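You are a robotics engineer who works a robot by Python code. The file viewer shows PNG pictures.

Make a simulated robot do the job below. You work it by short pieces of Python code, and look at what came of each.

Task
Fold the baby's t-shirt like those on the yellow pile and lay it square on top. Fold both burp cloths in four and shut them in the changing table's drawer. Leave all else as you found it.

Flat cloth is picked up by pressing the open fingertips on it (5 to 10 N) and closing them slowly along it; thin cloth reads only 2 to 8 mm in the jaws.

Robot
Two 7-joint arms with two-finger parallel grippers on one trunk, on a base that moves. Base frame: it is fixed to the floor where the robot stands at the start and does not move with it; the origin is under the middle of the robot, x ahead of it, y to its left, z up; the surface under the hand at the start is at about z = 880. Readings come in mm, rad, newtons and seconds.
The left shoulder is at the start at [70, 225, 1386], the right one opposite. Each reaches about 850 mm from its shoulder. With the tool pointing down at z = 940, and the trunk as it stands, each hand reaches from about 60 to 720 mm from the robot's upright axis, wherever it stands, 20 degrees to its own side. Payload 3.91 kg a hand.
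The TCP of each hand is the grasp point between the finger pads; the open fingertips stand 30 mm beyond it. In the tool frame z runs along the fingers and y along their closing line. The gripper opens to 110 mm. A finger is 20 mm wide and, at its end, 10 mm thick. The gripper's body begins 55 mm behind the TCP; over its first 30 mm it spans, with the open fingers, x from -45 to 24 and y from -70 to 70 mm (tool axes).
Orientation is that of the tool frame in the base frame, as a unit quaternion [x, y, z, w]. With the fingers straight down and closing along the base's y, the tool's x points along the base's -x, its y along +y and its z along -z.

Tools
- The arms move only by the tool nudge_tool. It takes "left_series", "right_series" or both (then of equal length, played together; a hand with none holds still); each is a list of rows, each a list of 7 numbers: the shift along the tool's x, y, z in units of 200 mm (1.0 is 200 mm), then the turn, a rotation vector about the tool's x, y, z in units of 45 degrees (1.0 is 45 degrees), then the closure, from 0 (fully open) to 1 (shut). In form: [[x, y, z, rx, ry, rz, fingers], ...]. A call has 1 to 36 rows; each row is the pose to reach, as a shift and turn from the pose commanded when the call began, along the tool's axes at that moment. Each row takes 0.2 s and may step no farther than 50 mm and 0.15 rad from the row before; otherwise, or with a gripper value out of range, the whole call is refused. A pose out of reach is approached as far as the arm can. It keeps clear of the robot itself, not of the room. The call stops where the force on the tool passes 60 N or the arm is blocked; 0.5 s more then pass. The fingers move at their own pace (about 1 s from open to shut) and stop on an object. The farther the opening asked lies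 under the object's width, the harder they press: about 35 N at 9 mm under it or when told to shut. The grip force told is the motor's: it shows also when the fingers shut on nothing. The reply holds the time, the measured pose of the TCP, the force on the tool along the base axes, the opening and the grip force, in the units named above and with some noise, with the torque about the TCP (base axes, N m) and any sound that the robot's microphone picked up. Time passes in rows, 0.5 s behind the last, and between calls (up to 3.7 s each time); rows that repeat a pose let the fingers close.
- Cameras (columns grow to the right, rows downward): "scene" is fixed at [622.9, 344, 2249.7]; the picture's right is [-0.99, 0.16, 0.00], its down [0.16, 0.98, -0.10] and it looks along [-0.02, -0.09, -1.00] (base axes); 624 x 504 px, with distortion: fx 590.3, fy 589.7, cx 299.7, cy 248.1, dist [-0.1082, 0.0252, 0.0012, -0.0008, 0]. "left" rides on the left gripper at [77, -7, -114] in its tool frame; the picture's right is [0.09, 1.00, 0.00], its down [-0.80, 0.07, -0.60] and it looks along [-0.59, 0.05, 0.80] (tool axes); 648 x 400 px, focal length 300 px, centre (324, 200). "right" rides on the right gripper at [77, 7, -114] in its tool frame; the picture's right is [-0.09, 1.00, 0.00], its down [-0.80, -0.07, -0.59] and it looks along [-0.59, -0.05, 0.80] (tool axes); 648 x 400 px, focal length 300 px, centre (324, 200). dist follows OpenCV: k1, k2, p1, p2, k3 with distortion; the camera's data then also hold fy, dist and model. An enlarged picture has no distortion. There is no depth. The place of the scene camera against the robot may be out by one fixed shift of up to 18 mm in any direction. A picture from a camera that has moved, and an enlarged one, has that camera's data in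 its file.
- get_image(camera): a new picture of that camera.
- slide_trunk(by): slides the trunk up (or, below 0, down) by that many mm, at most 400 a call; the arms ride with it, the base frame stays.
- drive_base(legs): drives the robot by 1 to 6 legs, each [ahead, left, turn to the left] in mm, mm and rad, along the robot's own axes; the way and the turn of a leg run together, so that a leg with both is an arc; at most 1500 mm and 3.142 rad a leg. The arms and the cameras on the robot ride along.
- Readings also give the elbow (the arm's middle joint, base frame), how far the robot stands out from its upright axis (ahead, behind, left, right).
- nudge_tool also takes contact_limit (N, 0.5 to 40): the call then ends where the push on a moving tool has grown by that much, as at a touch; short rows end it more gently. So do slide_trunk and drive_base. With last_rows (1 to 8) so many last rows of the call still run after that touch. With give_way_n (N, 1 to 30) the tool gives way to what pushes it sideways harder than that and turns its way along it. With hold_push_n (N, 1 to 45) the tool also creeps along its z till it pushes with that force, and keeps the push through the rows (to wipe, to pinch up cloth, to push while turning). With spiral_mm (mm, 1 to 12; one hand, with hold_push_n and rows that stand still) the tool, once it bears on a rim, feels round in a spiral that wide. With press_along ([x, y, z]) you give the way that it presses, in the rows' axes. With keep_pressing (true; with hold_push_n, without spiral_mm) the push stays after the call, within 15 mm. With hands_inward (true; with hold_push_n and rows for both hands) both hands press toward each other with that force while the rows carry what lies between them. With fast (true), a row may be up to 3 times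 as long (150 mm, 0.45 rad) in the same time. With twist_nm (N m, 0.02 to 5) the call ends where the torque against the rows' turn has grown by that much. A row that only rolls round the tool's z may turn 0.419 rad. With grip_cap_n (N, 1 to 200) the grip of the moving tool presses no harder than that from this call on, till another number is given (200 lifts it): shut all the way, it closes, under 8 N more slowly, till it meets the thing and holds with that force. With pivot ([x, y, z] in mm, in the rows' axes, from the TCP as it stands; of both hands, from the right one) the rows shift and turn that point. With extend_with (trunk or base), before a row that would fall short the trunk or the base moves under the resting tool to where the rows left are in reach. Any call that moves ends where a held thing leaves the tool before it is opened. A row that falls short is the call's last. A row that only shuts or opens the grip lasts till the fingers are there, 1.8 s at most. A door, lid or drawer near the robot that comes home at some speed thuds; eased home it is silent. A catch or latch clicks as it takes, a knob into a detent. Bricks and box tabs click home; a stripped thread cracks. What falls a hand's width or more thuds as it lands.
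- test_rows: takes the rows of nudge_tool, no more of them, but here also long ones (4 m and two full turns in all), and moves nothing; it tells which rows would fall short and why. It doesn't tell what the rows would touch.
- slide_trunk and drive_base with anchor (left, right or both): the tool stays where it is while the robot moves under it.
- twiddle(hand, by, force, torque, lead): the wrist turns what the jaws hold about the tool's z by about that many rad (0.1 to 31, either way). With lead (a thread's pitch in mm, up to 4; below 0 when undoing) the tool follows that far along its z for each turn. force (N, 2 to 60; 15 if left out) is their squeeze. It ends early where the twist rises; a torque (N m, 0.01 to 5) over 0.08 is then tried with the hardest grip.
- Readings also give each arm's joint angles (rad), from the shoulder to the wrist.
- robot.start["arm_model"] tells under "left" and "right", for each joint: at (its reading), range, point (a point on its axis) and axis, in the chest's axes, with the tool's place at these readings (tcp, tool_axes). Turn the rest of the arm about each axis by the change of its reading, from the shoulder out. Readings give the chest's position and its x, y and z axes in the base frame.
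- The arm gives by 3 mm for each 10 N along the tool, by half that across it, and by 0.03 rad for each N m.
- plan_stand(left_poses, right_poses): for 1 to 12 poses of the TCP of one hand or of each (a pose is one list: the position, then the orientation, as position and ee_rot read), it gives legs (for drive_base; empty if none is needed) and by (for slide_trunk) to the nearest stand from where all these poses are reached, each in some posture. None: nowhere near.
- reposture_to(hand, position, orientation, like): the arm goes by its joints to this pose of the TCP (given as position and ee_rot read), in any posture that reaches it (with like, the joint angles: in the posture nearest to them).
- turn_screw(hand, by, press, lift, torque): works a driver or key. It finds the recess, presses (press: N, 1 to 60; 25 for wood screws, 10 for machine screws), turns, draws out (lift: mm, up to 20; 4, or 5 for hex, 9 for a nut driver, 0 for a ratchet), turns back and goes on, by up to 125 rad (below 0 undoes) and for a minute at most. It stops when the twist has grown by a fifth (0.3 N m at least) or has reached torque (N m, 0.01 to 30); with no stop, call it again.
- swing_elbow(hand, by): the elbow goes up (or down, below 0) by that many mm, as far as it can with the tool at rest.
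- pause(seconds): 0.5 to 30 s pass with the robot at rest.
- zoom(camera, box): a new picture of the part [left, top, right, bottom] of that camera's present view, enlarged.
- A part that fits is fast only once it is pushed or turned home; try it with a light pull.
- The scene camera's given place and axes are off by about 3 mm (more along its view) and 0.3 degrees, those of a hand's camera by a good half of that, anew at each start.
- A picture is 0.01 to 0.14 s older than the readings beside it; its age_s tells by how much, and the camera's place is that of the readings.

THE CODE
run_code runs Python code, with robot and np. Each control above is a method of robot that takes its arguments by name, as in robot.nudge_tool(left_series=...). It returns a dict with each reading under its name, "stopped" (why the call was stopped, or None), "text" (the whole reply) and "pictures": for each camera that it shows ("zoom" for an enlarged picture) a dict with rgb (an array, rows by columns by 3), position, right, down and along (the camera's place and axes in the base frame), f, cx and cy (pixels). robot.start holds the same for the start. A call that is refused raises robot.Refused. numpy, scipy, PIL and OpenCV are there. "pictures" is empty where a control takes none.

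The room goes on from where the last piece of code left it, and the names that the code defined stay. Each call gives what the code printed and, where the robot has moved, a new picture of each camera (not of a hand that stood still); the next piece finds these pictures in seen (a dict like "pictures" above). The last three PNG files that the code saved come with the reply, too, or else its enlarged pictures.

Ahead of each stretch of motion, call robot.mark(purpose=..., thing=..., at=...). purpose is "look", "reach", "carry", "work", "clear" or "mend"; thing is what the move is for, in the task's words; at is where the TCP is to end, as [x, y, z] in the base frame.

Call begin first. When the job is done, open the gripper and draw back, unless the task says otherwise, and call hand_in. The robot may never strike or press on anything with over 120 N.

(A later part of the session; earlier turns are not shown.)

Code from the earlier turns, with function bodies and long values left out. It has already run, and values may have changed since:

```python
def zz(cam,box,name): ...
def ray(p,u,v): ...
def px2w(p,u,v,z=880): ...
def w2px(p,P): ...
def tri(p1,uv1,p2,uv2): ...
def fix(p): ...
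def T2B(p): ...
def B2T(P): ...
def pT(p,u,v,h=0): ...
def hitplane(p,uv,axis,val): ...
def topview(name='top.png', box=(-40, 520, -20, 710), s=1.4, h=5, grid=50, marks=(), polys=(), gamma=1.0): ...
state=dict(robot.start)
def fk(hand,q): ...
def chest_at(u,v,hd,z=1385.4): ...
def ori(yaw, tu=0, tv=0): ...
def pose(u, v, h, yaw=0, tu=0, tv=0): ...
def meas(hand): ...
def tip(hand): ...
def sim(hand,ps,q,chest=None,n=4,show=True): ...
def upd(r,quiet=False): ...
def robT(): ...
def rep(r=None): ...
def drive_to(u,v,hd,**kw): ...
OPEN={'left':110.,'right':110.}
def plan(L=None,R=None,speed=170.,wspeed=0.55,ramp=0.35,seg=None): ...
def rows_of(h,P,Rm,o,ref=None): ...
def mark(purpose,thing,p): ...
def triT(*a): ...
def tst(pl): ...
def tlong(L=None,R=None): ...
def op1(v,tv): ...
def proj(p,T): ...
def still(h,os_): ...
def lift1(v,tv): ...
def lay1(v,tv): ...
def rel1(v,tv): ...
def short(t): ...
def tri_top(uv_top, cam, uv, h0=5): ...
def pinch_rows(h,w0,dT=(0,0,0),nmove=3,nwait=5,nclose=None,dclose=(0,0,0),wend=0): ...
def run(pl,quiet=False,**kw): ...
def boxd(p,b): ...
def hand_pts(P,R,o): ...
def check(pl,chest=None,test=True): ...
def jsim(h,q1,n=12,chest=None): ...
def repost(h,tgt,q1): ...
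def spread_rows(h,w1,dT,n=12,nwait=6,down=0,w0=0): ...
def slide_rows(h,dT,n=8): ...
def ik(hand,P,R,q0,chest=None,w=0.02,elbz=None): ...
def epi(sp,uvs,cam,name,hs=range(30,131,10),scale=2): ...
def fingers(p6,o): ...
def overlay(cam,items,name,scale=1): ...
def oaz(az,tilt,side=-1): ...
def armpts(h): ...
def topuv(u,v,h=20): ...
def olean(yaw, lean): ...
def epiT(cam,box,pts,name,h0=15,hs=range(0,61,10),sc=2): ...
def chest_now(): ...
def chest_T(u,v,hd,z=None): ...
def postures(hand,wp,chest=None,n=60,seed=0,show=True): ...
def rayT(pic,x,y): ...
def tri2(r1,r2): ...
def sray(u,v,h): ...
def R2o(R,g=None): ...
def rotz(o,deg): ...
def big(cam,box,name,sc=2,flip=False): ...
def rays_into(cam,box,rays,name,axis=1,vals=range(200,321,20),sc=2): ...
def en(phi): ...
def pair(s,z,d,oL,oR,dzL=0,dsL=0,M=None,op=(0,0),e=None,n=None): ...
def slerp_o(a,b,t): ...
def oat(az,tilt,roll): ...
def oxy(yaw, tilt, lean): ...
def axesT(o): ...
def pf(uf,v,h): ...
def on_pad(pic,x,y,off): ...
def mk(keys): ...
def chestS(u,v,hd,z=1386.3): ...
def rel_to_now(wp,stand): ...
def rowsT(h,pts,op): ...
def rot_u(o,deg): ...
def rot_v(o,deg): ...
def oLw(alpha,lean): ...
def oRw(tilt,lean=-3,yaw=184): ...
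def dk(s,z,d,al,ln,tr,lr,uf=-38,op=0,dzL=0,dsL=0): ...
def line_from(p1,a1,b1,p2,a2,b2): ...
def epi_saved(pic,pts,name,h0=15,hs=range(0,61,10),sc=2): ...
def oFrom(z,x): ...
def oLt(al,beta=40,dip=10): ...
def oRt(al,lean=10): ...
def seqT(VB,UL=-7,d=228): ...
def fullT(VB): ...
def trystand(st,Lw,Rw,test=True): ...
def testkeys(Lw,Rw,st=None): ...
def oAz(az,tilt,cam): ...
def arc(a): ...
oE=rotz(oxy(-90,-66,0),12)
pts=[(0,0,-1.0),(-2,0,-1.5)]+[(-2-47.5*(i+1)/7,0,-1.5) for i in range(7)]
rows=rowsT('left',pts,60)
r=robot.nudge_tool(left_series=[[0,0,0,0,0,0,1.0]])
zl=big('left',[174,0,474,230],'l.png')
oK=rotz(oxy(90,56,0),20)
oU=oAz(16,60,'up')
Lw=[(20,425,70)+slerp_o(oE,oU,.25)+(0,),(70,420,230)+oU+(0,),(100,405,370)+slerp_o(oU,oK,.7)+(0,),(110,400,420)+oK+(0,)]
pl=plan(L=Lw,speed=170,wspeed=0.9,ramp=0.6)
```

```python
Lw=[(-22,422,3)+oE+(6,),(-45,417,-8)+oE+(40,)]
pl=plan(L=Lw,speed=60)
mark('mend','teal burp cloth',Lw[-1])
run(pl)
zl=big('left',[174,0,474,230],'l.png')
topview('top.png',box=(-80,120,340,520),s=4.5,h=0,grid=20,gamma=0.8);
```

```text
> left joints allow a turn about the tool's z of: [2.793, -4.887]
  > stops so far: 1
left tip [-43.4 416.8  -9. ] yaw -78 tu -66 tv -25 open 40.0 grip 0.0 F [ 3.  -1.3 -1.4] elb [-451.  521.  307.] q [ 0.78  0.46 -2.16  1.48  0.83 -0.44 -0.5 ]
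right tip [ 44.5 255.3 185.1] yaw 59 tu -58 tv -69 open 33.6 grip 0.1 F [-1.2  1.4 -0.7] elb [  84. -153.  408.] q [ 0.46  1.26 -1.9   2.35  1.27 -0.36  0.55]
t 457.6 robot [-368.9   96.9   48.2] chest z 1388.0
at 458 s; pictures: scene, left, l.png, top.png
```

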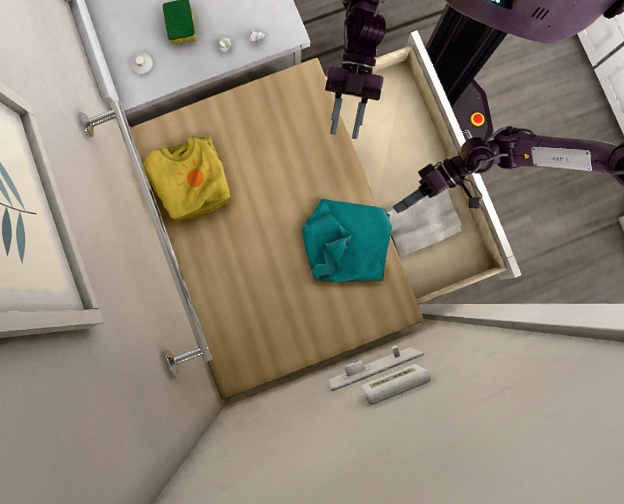

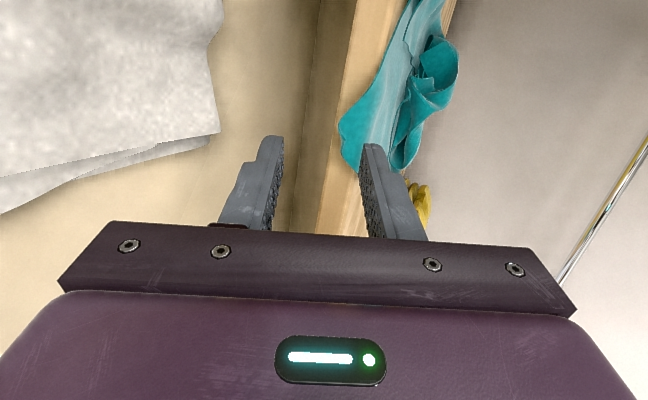

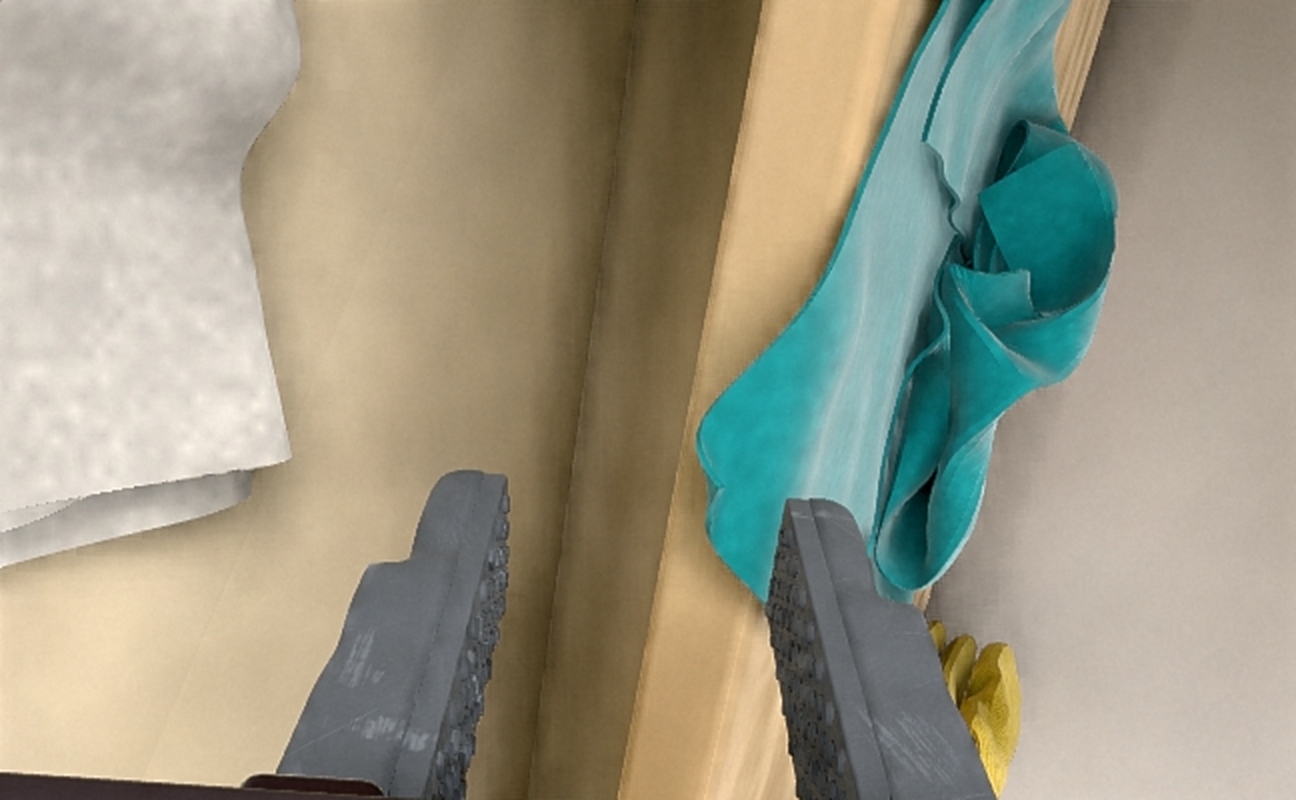

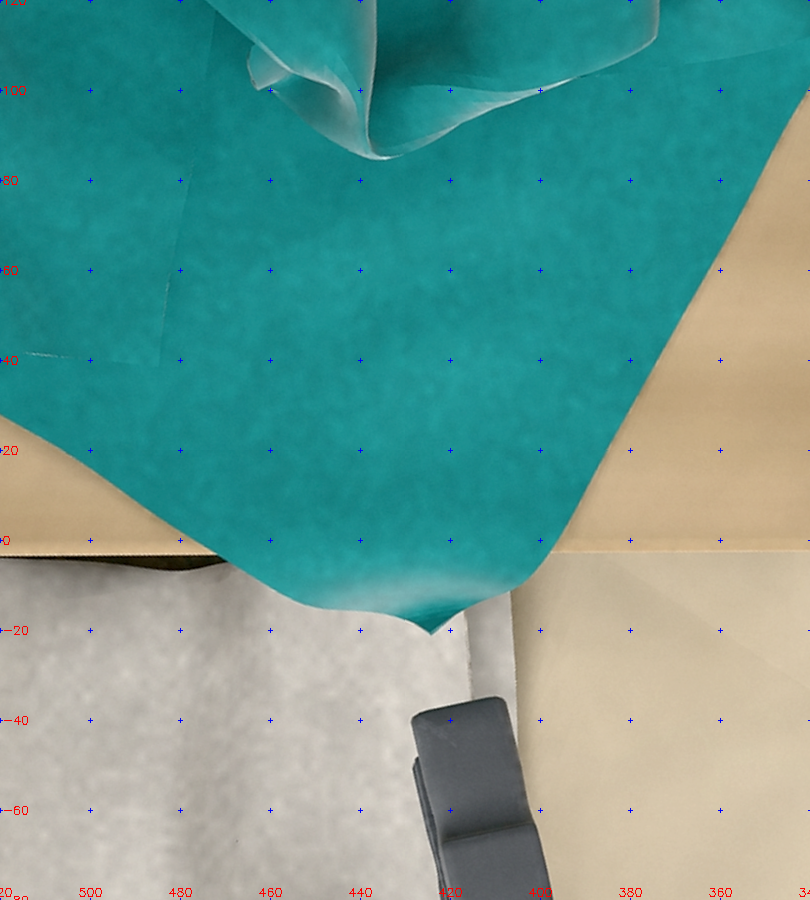

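```python
print(tri2(rayT(zl,718/2,487/2),sray(-20.5,424,0)))
Lw=[(-20,421,-13)+oE+(40,),(1.5,425.5,-12)+oE+(40,),(1.5,425.5,2)+oE+(40,),(0.5,425.5,14)+oE+(38,)]
pl=plan(L=Lw,speed=45)
if check(pl):
    mark('reach','teal burp cloth',Lw[-1])
    run(pl)
    zl=big('left',[174,0,474,230],'l.png')
    topview('top.png',box=(-80,120,340,520),s=4.5,h=0,grid=20,gamma=0.8)
```

```text
(array([-22.11, 422.62,  -7.22]), np.float64(1.5048967721771487))
left 10 rows; err [0. 0.] table 1000000000 {'drawerfront': (43, 'hand', 0)} end elbow [-429.  524.  318.] q [ 0.85  0.42 -2.09  1.47  0.7  -0.48 -0.45]
between arms (183, 'wrist', 'hand', 8)
every row is in reach
  > left joints allow a turn about the tool's z of: [2.967, -4.887]
  > stops so far: 1
left tip [  0.6 425.2  14.7] yaw -78 tu -66 tv -25 open 40.0 grip 0.0 F [2.1 0.3 0.6] elb [-431.  526.  317.] q [ 0.85  0.42 -2.1   1.48  0.71 -0.49 -0.45]
right tip [ 44.6 255.2 185. ] yaw 59 tu -58 tv -69 open 33.6 grip 0.1 F [-1.2  1.3 -0.7] elb [  84. -153.  408.] q [ 0.46  1.26 -1.9   2.35  1.27 -0.36  0.55]
t 459.9 robot [-368.9   96.9   48.2] chest z 1387.8
at 460 s; pictures: scene, left, l.png, top.png
```

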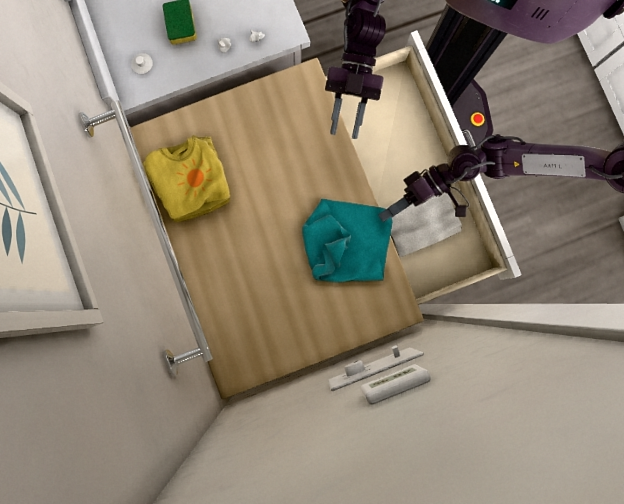

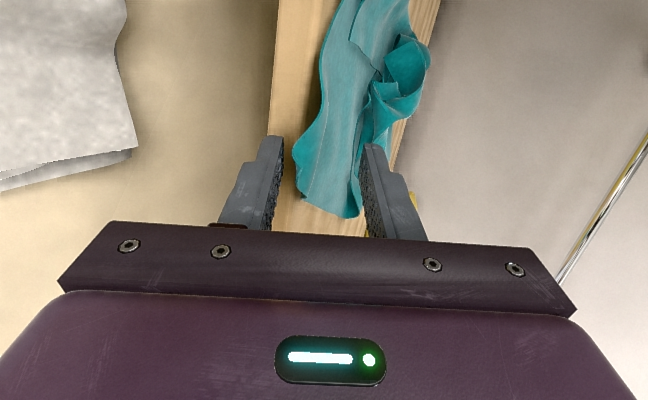

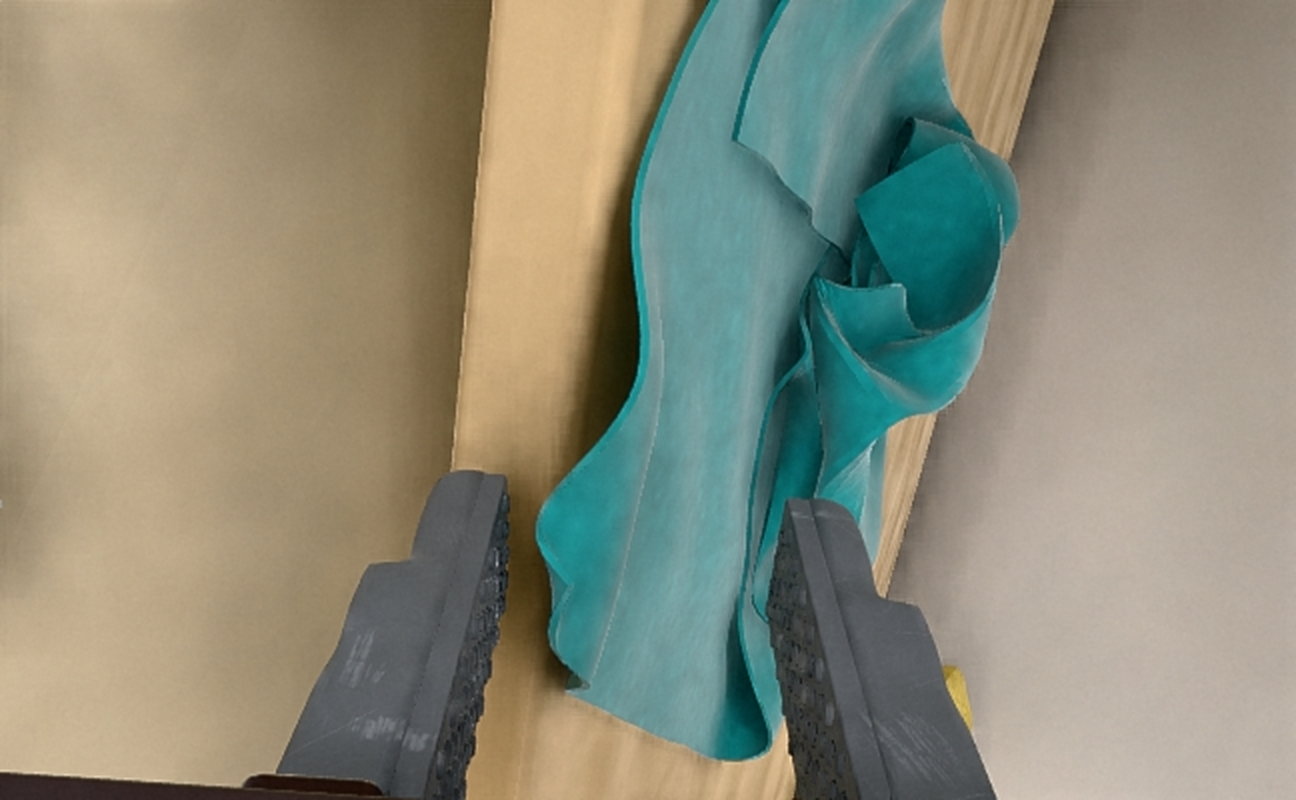

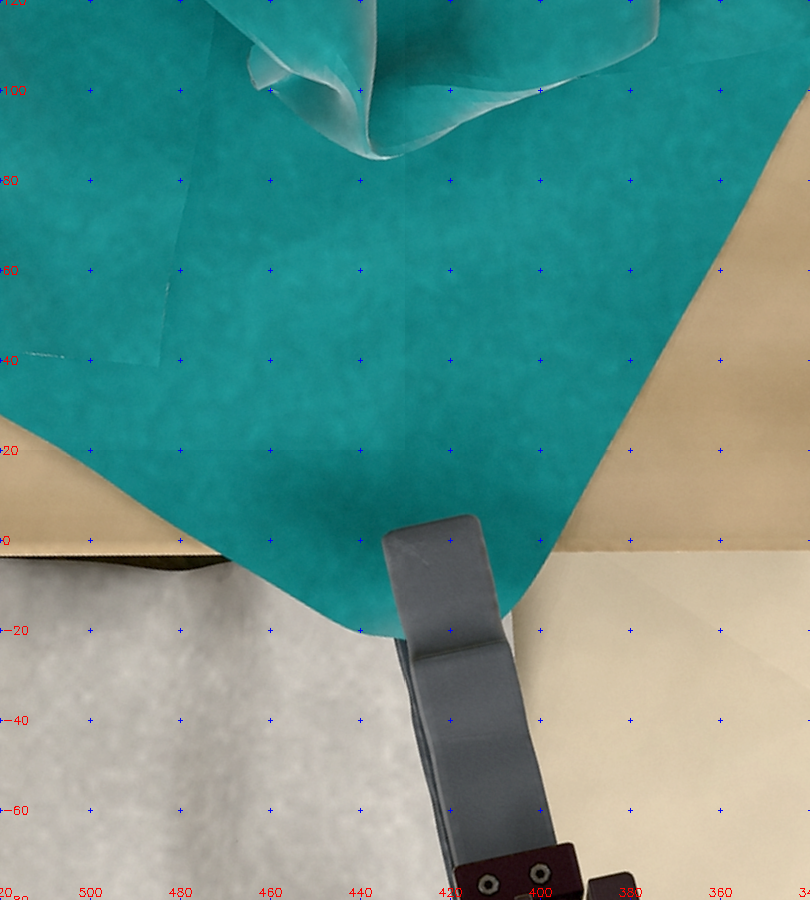

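```python
Lw=[(-7,424,15)+oE+(38,),(-10,423.5,12)+oE+(26,)]
pl=plan(L=Lw,speed=20)
run(pl)
zl=big('left',[234,80,414,230],'l.png')
topview('top.png',box=(-80,80,360,500),s=5.5,h=0,grid=20,gamma=0.8);
```

```text
> left joints allow a turn about the tool's z of: [2.793, -4.887]
  > stops so far: 1
left tip [-10.4 424.   11.4] yaw -78 tu -65 tv -26 open 26.3 grip 0.0 F [2.3 0.2 1.2] elb [-437.  525.  316.] q [ 0.84  0.44 -2.11  1.49  0.74 -0.49 -0.47]
right tip [ 44.5 255.2 185. ] yaw 59 tu -58 tv -69 open 33.6 grip 0.1 F [-1.2  1.3 -0.7] elb [  84. -153.  408.] q [ 0.46  1.26 -1.9   2.35  1.27 -0.36  0.55]
t 461.2 robot [-368.9   96.9   48.2] chest z 1387.8
at 461 s; pictures: scene, left, l.png, top.png
```

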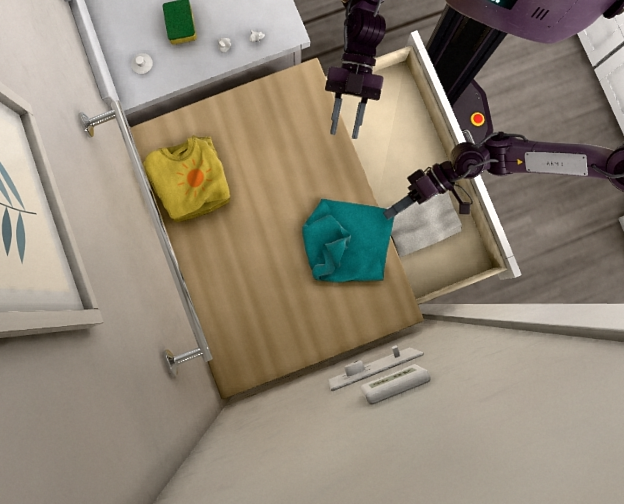

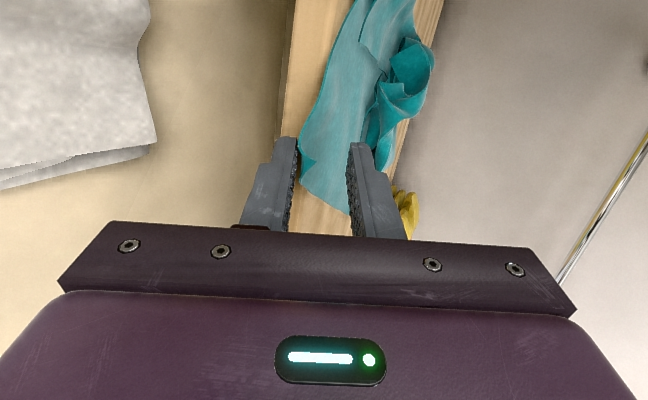

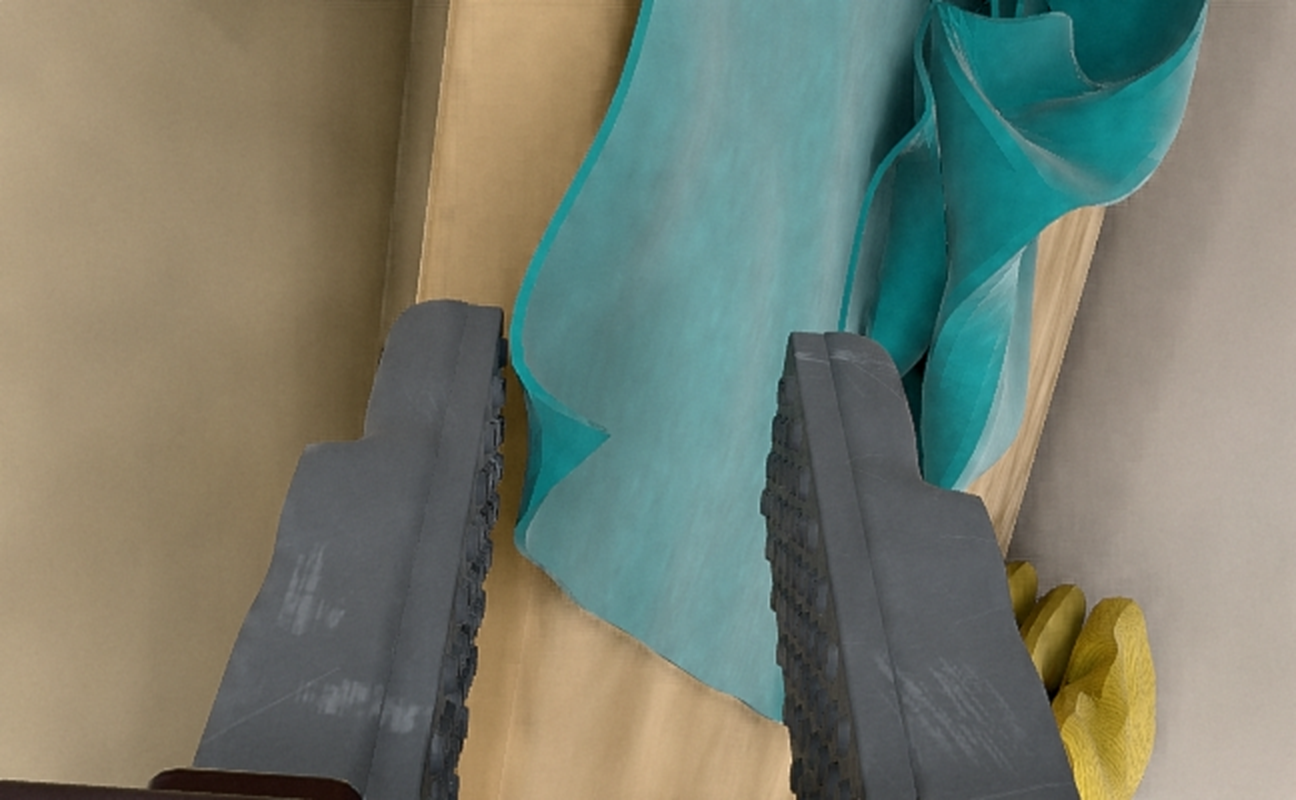

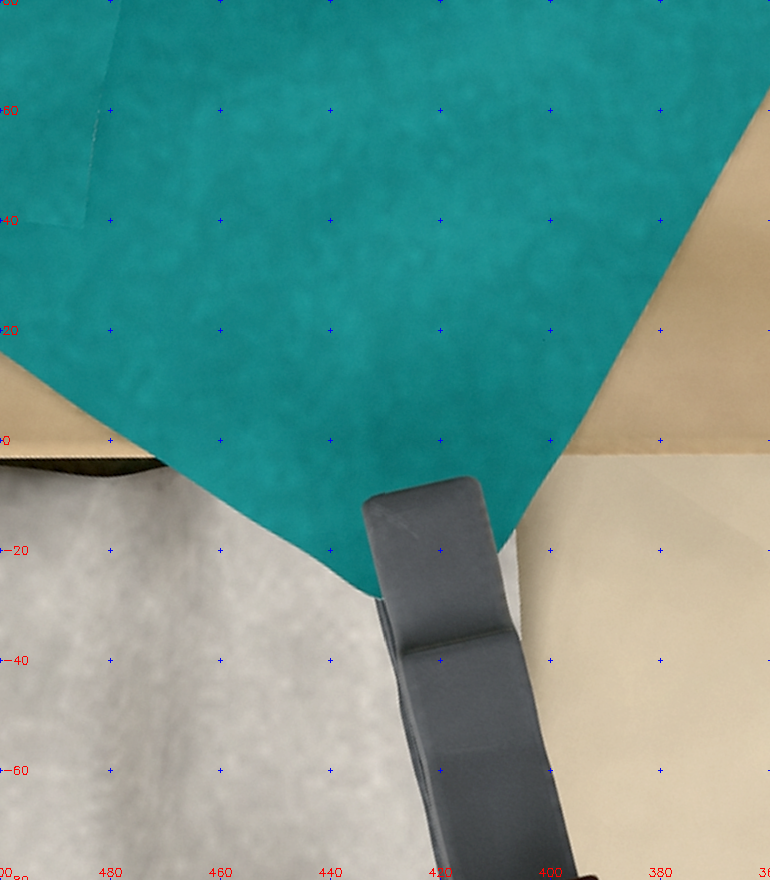

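```python
r=robot.nudge_tool(left_series=[[0,0,0,0,0,0,1.0]]); upd(r); OPEN['left']=0
zl=big('left',[234,80,414,230],'l.png')
if state['left_gripper_width']>1.0:
    Lw=[(20,425,75)+slerp_o(oE,oU,.25)+(0,),(70,420,230)+oU+(0,),(100,405,370)+slerp_o(oU,oK,.7)+(0,),(110,400,422)+oK+(0,)]
    pl=plan(L=Lw,speed=170,wspeed=0.9,ramp=0.6)
    if check(pl):
        mark('carry','teal burp cloth',Lw[-1])
        run(pl)
        zl=big('left',[0,0,648,400],'l.png'); zr=big('right',[0,0,648,400],'r.png')
        zs=big('scene',[230,90,430,270],'s.png')
```

```text
> left joints allow a turn about the tool's z of: [2.793, -4.887]
  > stops so far: 1
left tip [-10.3 423.5  11.7] yaw -78 tu -65 tv -26 open 2.0 grip 34.9 F [2.4 0.6 1.7] elb [-437.  525.  316.] q [ 0.84  0.44 -2.1   1.5   0.74 -0.49 -0.47]
right tip [ 44.5 255.3 185. ] yaw 59 tu -58 tv -69 open 33.6 grip 0.0 F [-1.2  1.3 -0.7] elb [  84. -153.  408.] q [ 0.46  1.26 -1.9   2.35  1.27 -0.36  0.55]
t 462.2 robot [-368.9   96.9   48.2] chest z 1387.8
left 25 rows; err [0. 0.] table 224 {} end elbow [-328.  494.  679.] q [ 2.18  0.11 -1.84  1.81 -0.92 -0.39 -1.89]
between arms (108, 'hand', 'hand', 9)
every row is in reach
  > left joints allow a turn about the tool's z of: [1.571, -5.411]
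  > stops so far: 1
left tip [108.3 401.9 422.1] yaw 110 tu -54 tv -27 open 2.0 grip 35.4 F [ 1.1 -0.5 -1.1] elb [-335.  494.  682.] q [ 2.2   0.11 -1.85  1.82 -0.91 -0.38 -1.88]
right tip [ 44.7 255.2 185. ] yaw 59 tu -58 tv -69 open 33.6 grip 0.0 F [-1.4  1.4 -0.7] elb [  84. -153.  407.] q [ 0.46  1.26 -1.9   2.36  1.27 -0.36  0.55]
t 468.2 robot [-368.8   96.9   48.2] chest z 1387.0
at 470 s; pictures: scene, left, l.png, r.png, s.png
```

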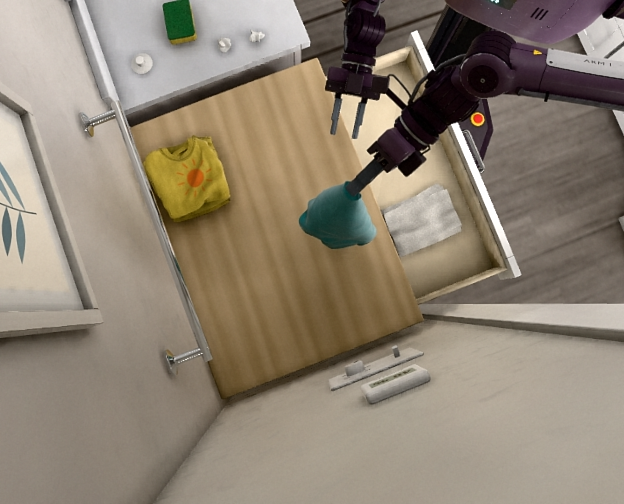

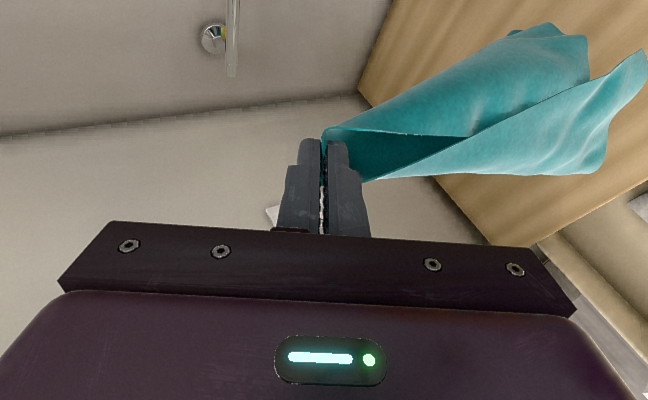

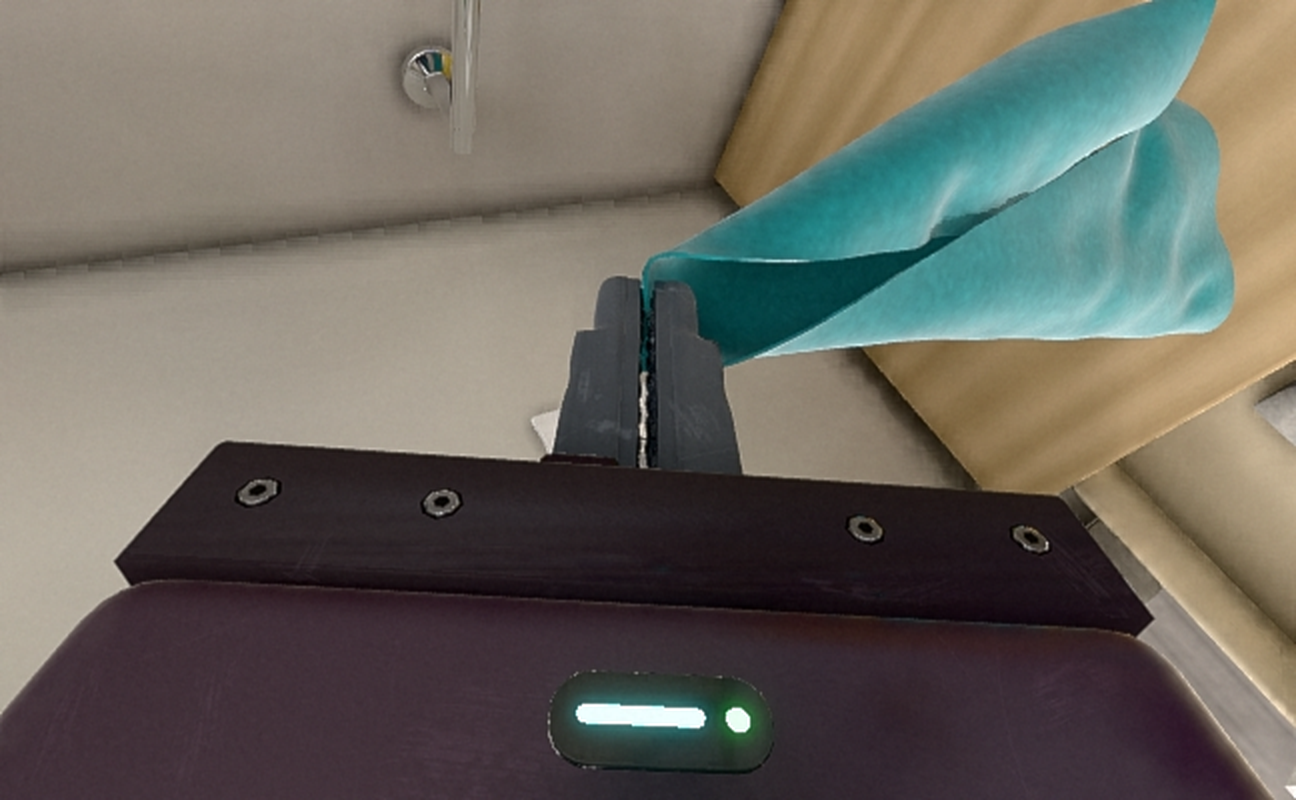

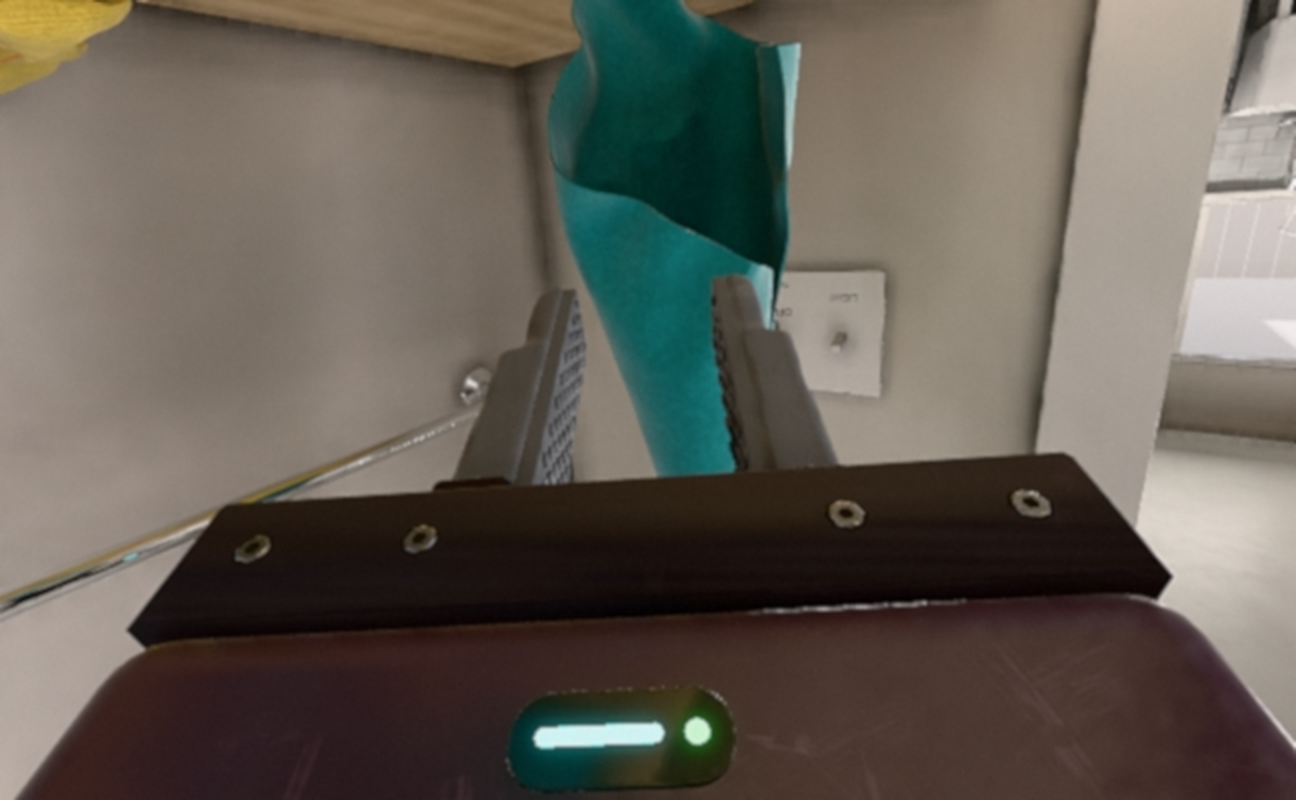

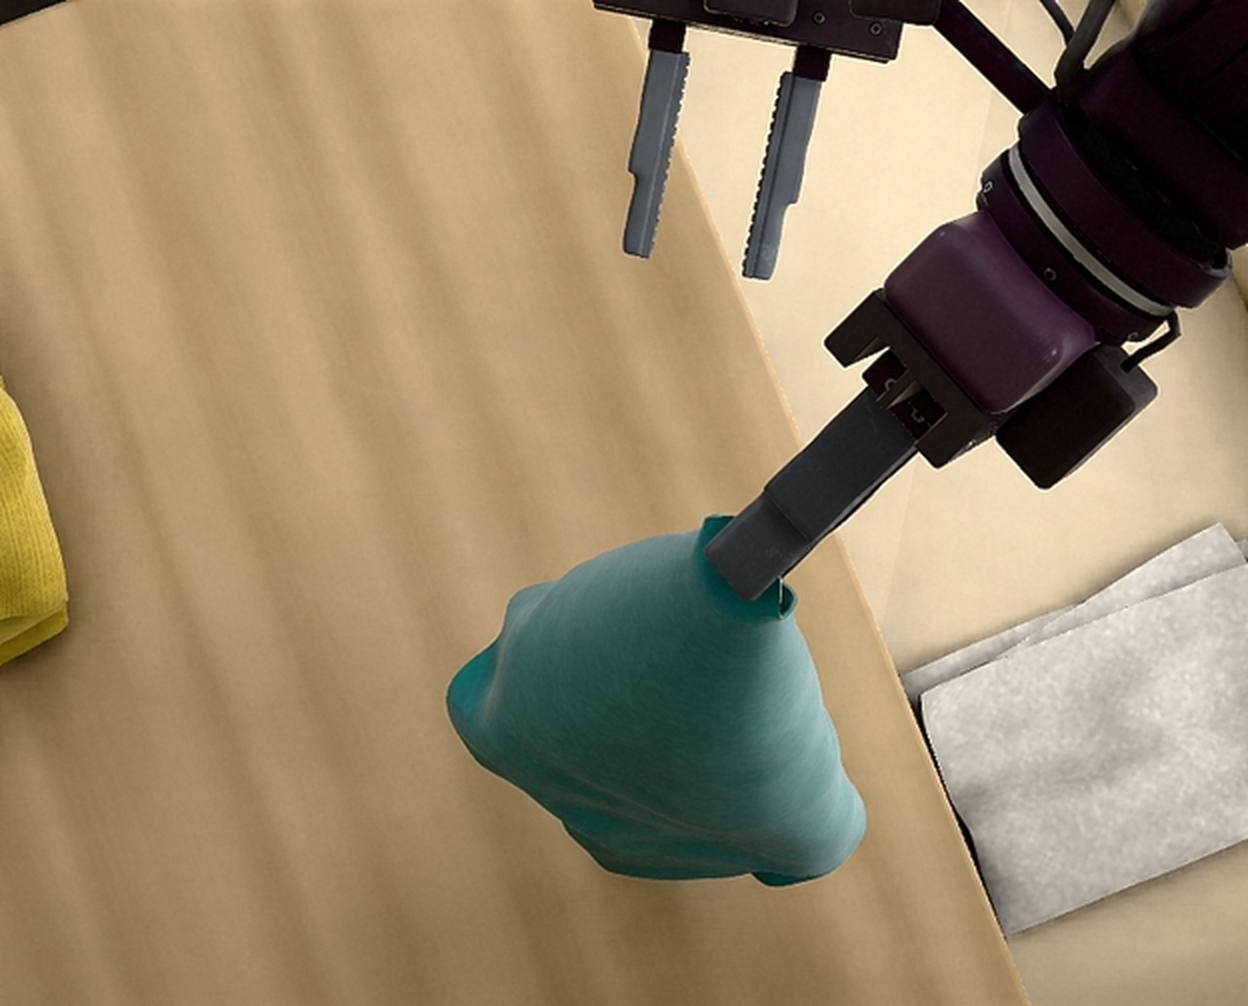

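```python
oU2=oAz(20,56,'up')
Lw=[(110,400,424)+oU2+(0,)]
pl=plan(L=Lw,speed=100,wspeed=0.7,ramp=0.9)
if check(pl):
    mark('work','teal burp cloth',Lw[-1])
    run(pl)
```

```text
left 16 rows; err [0. 0.] table 418 {} end elbow [-316.  530.  608.] q [ 1.91  0.16 -1.56  1.78 -1.13 -0.55 -0.49]
between arms (216, 'hand', 'hand', 0)
every row is in reach
  > left joints allow a turn about the tool's z of: [3.142, -3.665]
  > stops so far: 1
left tip [109.7 399.8 424.3] yaw -160 tu -54 tv -27 open 2.0 grip 34.9 F [ 1.8 -1.1  0.7] elb [-319.  530.  608.] q [ 1.91  0.16 -1.56  1.78 -1.14 -0.56 -0.49]
right tip [ 45.  255.1 185. ] yaw 59 tu -59 tv -69 open 33.6 grip 0.1 F [-1.4  1.4 -0.6] elb [  84. -153.  407.] q [ 0.46  1.25 -1.9   2.35  1.27 -0.36  0.55]
t 477.3 robot [-368.8   96.9   48.2] chest z 1387.4
at 477 s; pictures: scene, left
```

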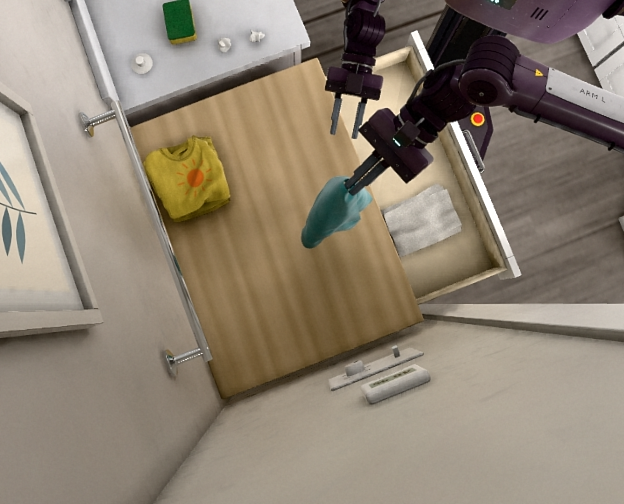

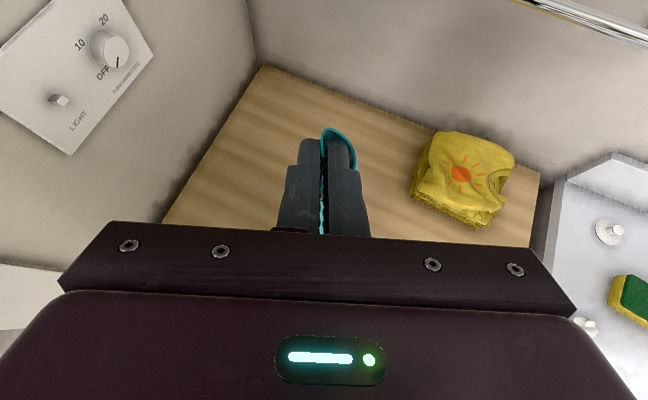

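```python
zr=big('right',[0,0,648,400],'r.png')
zs=big('scene',[230,90,430,270],'s.png')
zr2=big('right',[200,0,450,240],'r2.png')
```

```text
at 479 s; pictures: r.png, s.png, r2.png
```

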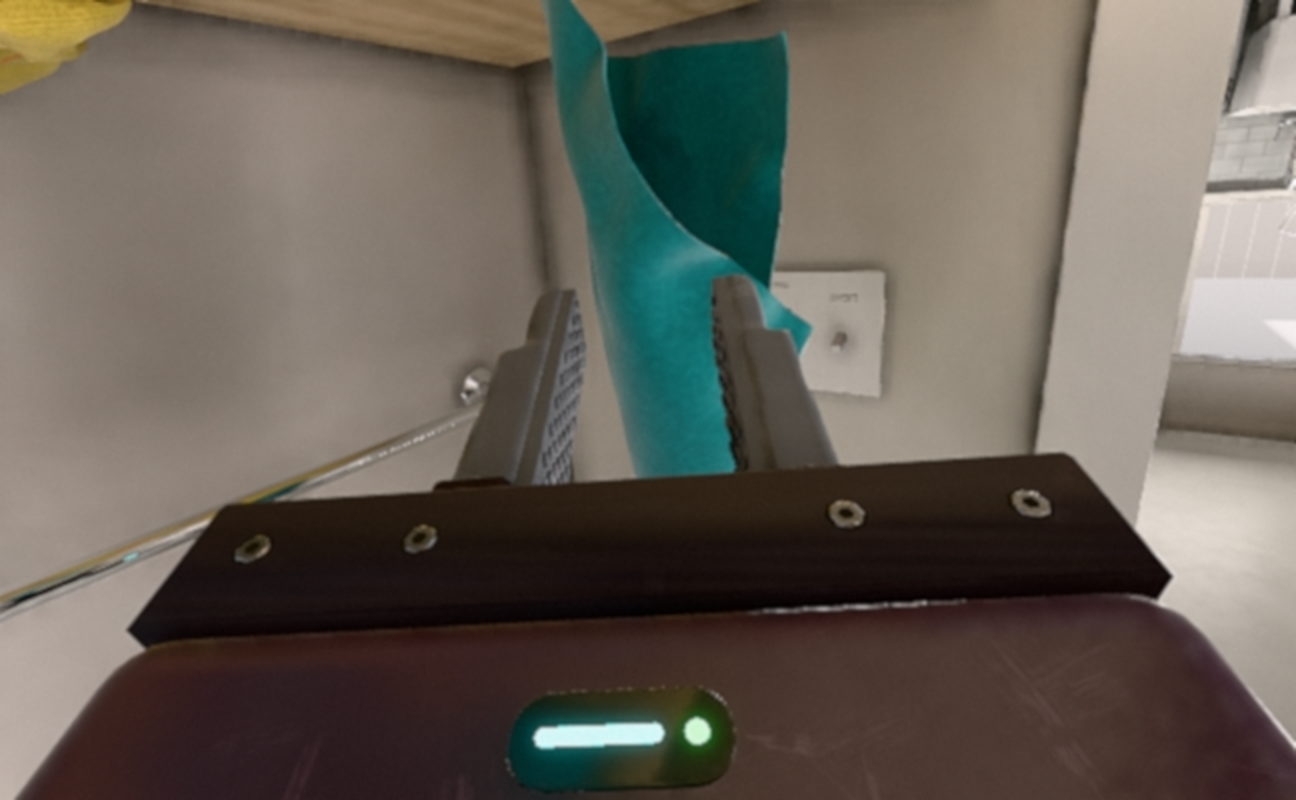

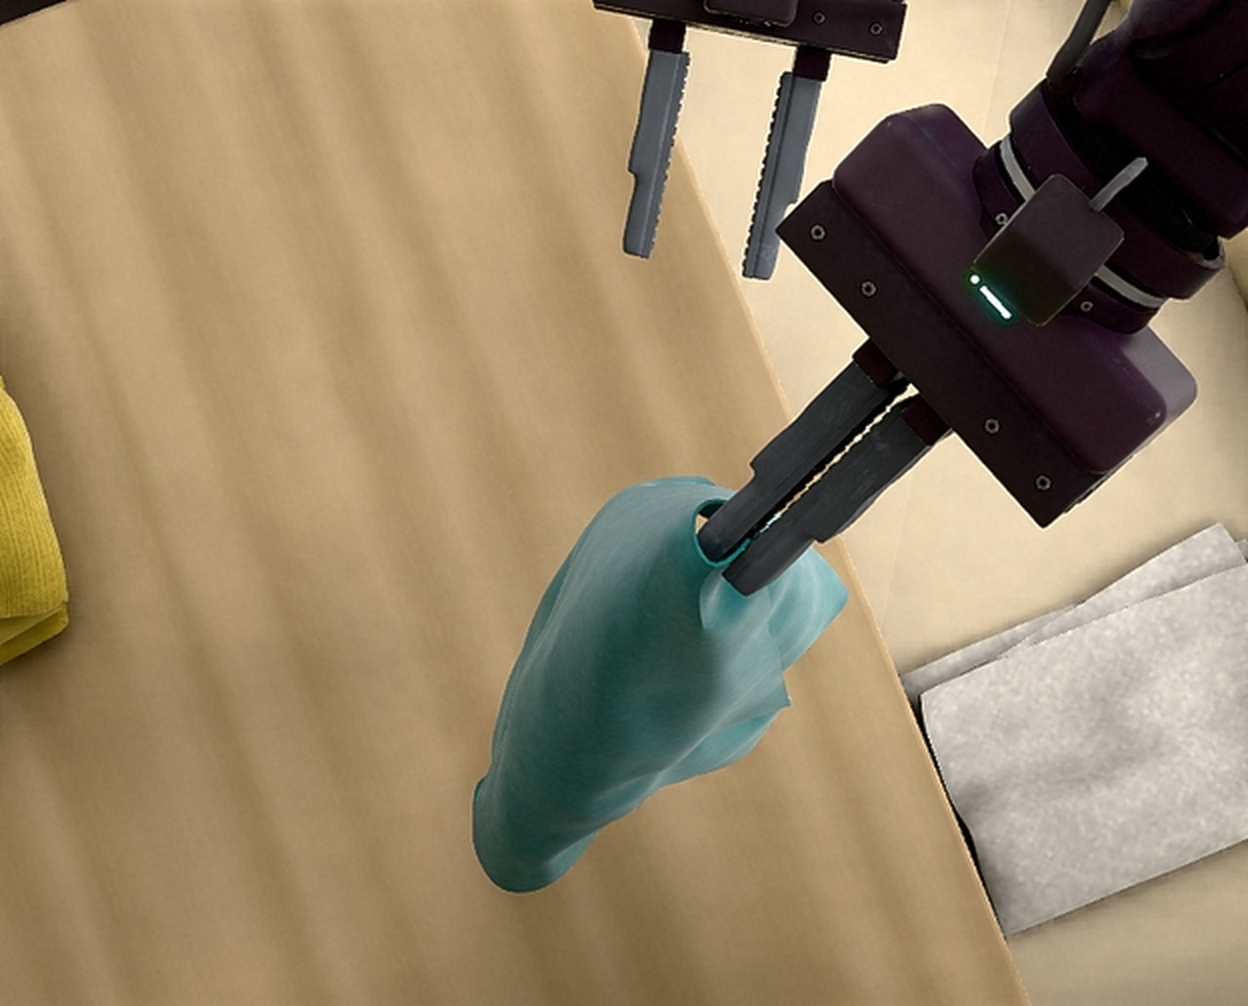

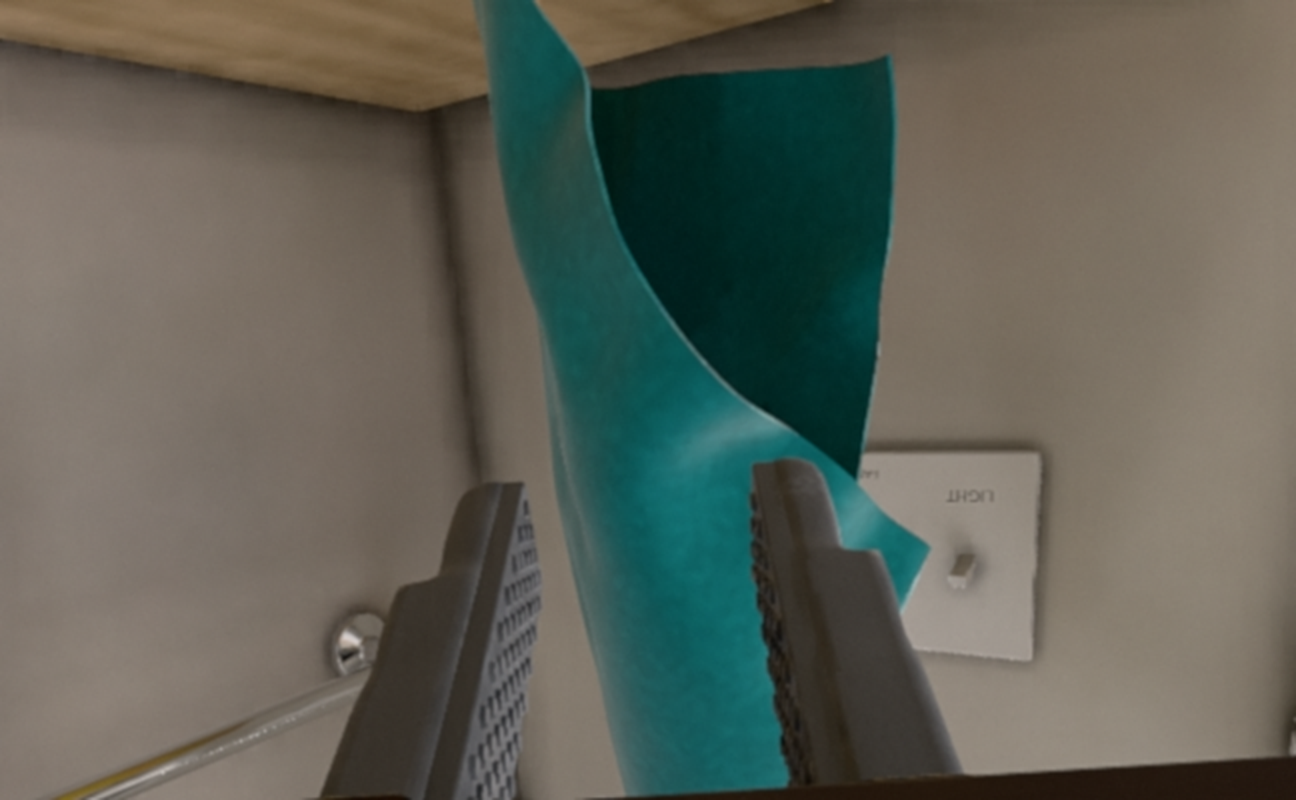

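```python
print('c2',tri2(rayT(zr,812/2,325/2),rayT(zs,848/2,597/2)))
print('c4',tri2(rayT(zr,785/2,33/2),rayT(zs,790/2,705/2)))
zs=big('scene',[310,150,400,230],'s.png')
zr2=big('right',[300,80,440,220],'r2.png')
zs2=big('scene',[310,150,400,230],'s2.png')
```

```text
c2 (array([ 45.66, 394.87, 217.11]), np.float64(3.9002554498961017))
c4 (array([ 61.87, 409.99,  91.14]), np.float64(7.259521679657414))
at 479 s; pictures: s.png, r2.png, s2.png
```

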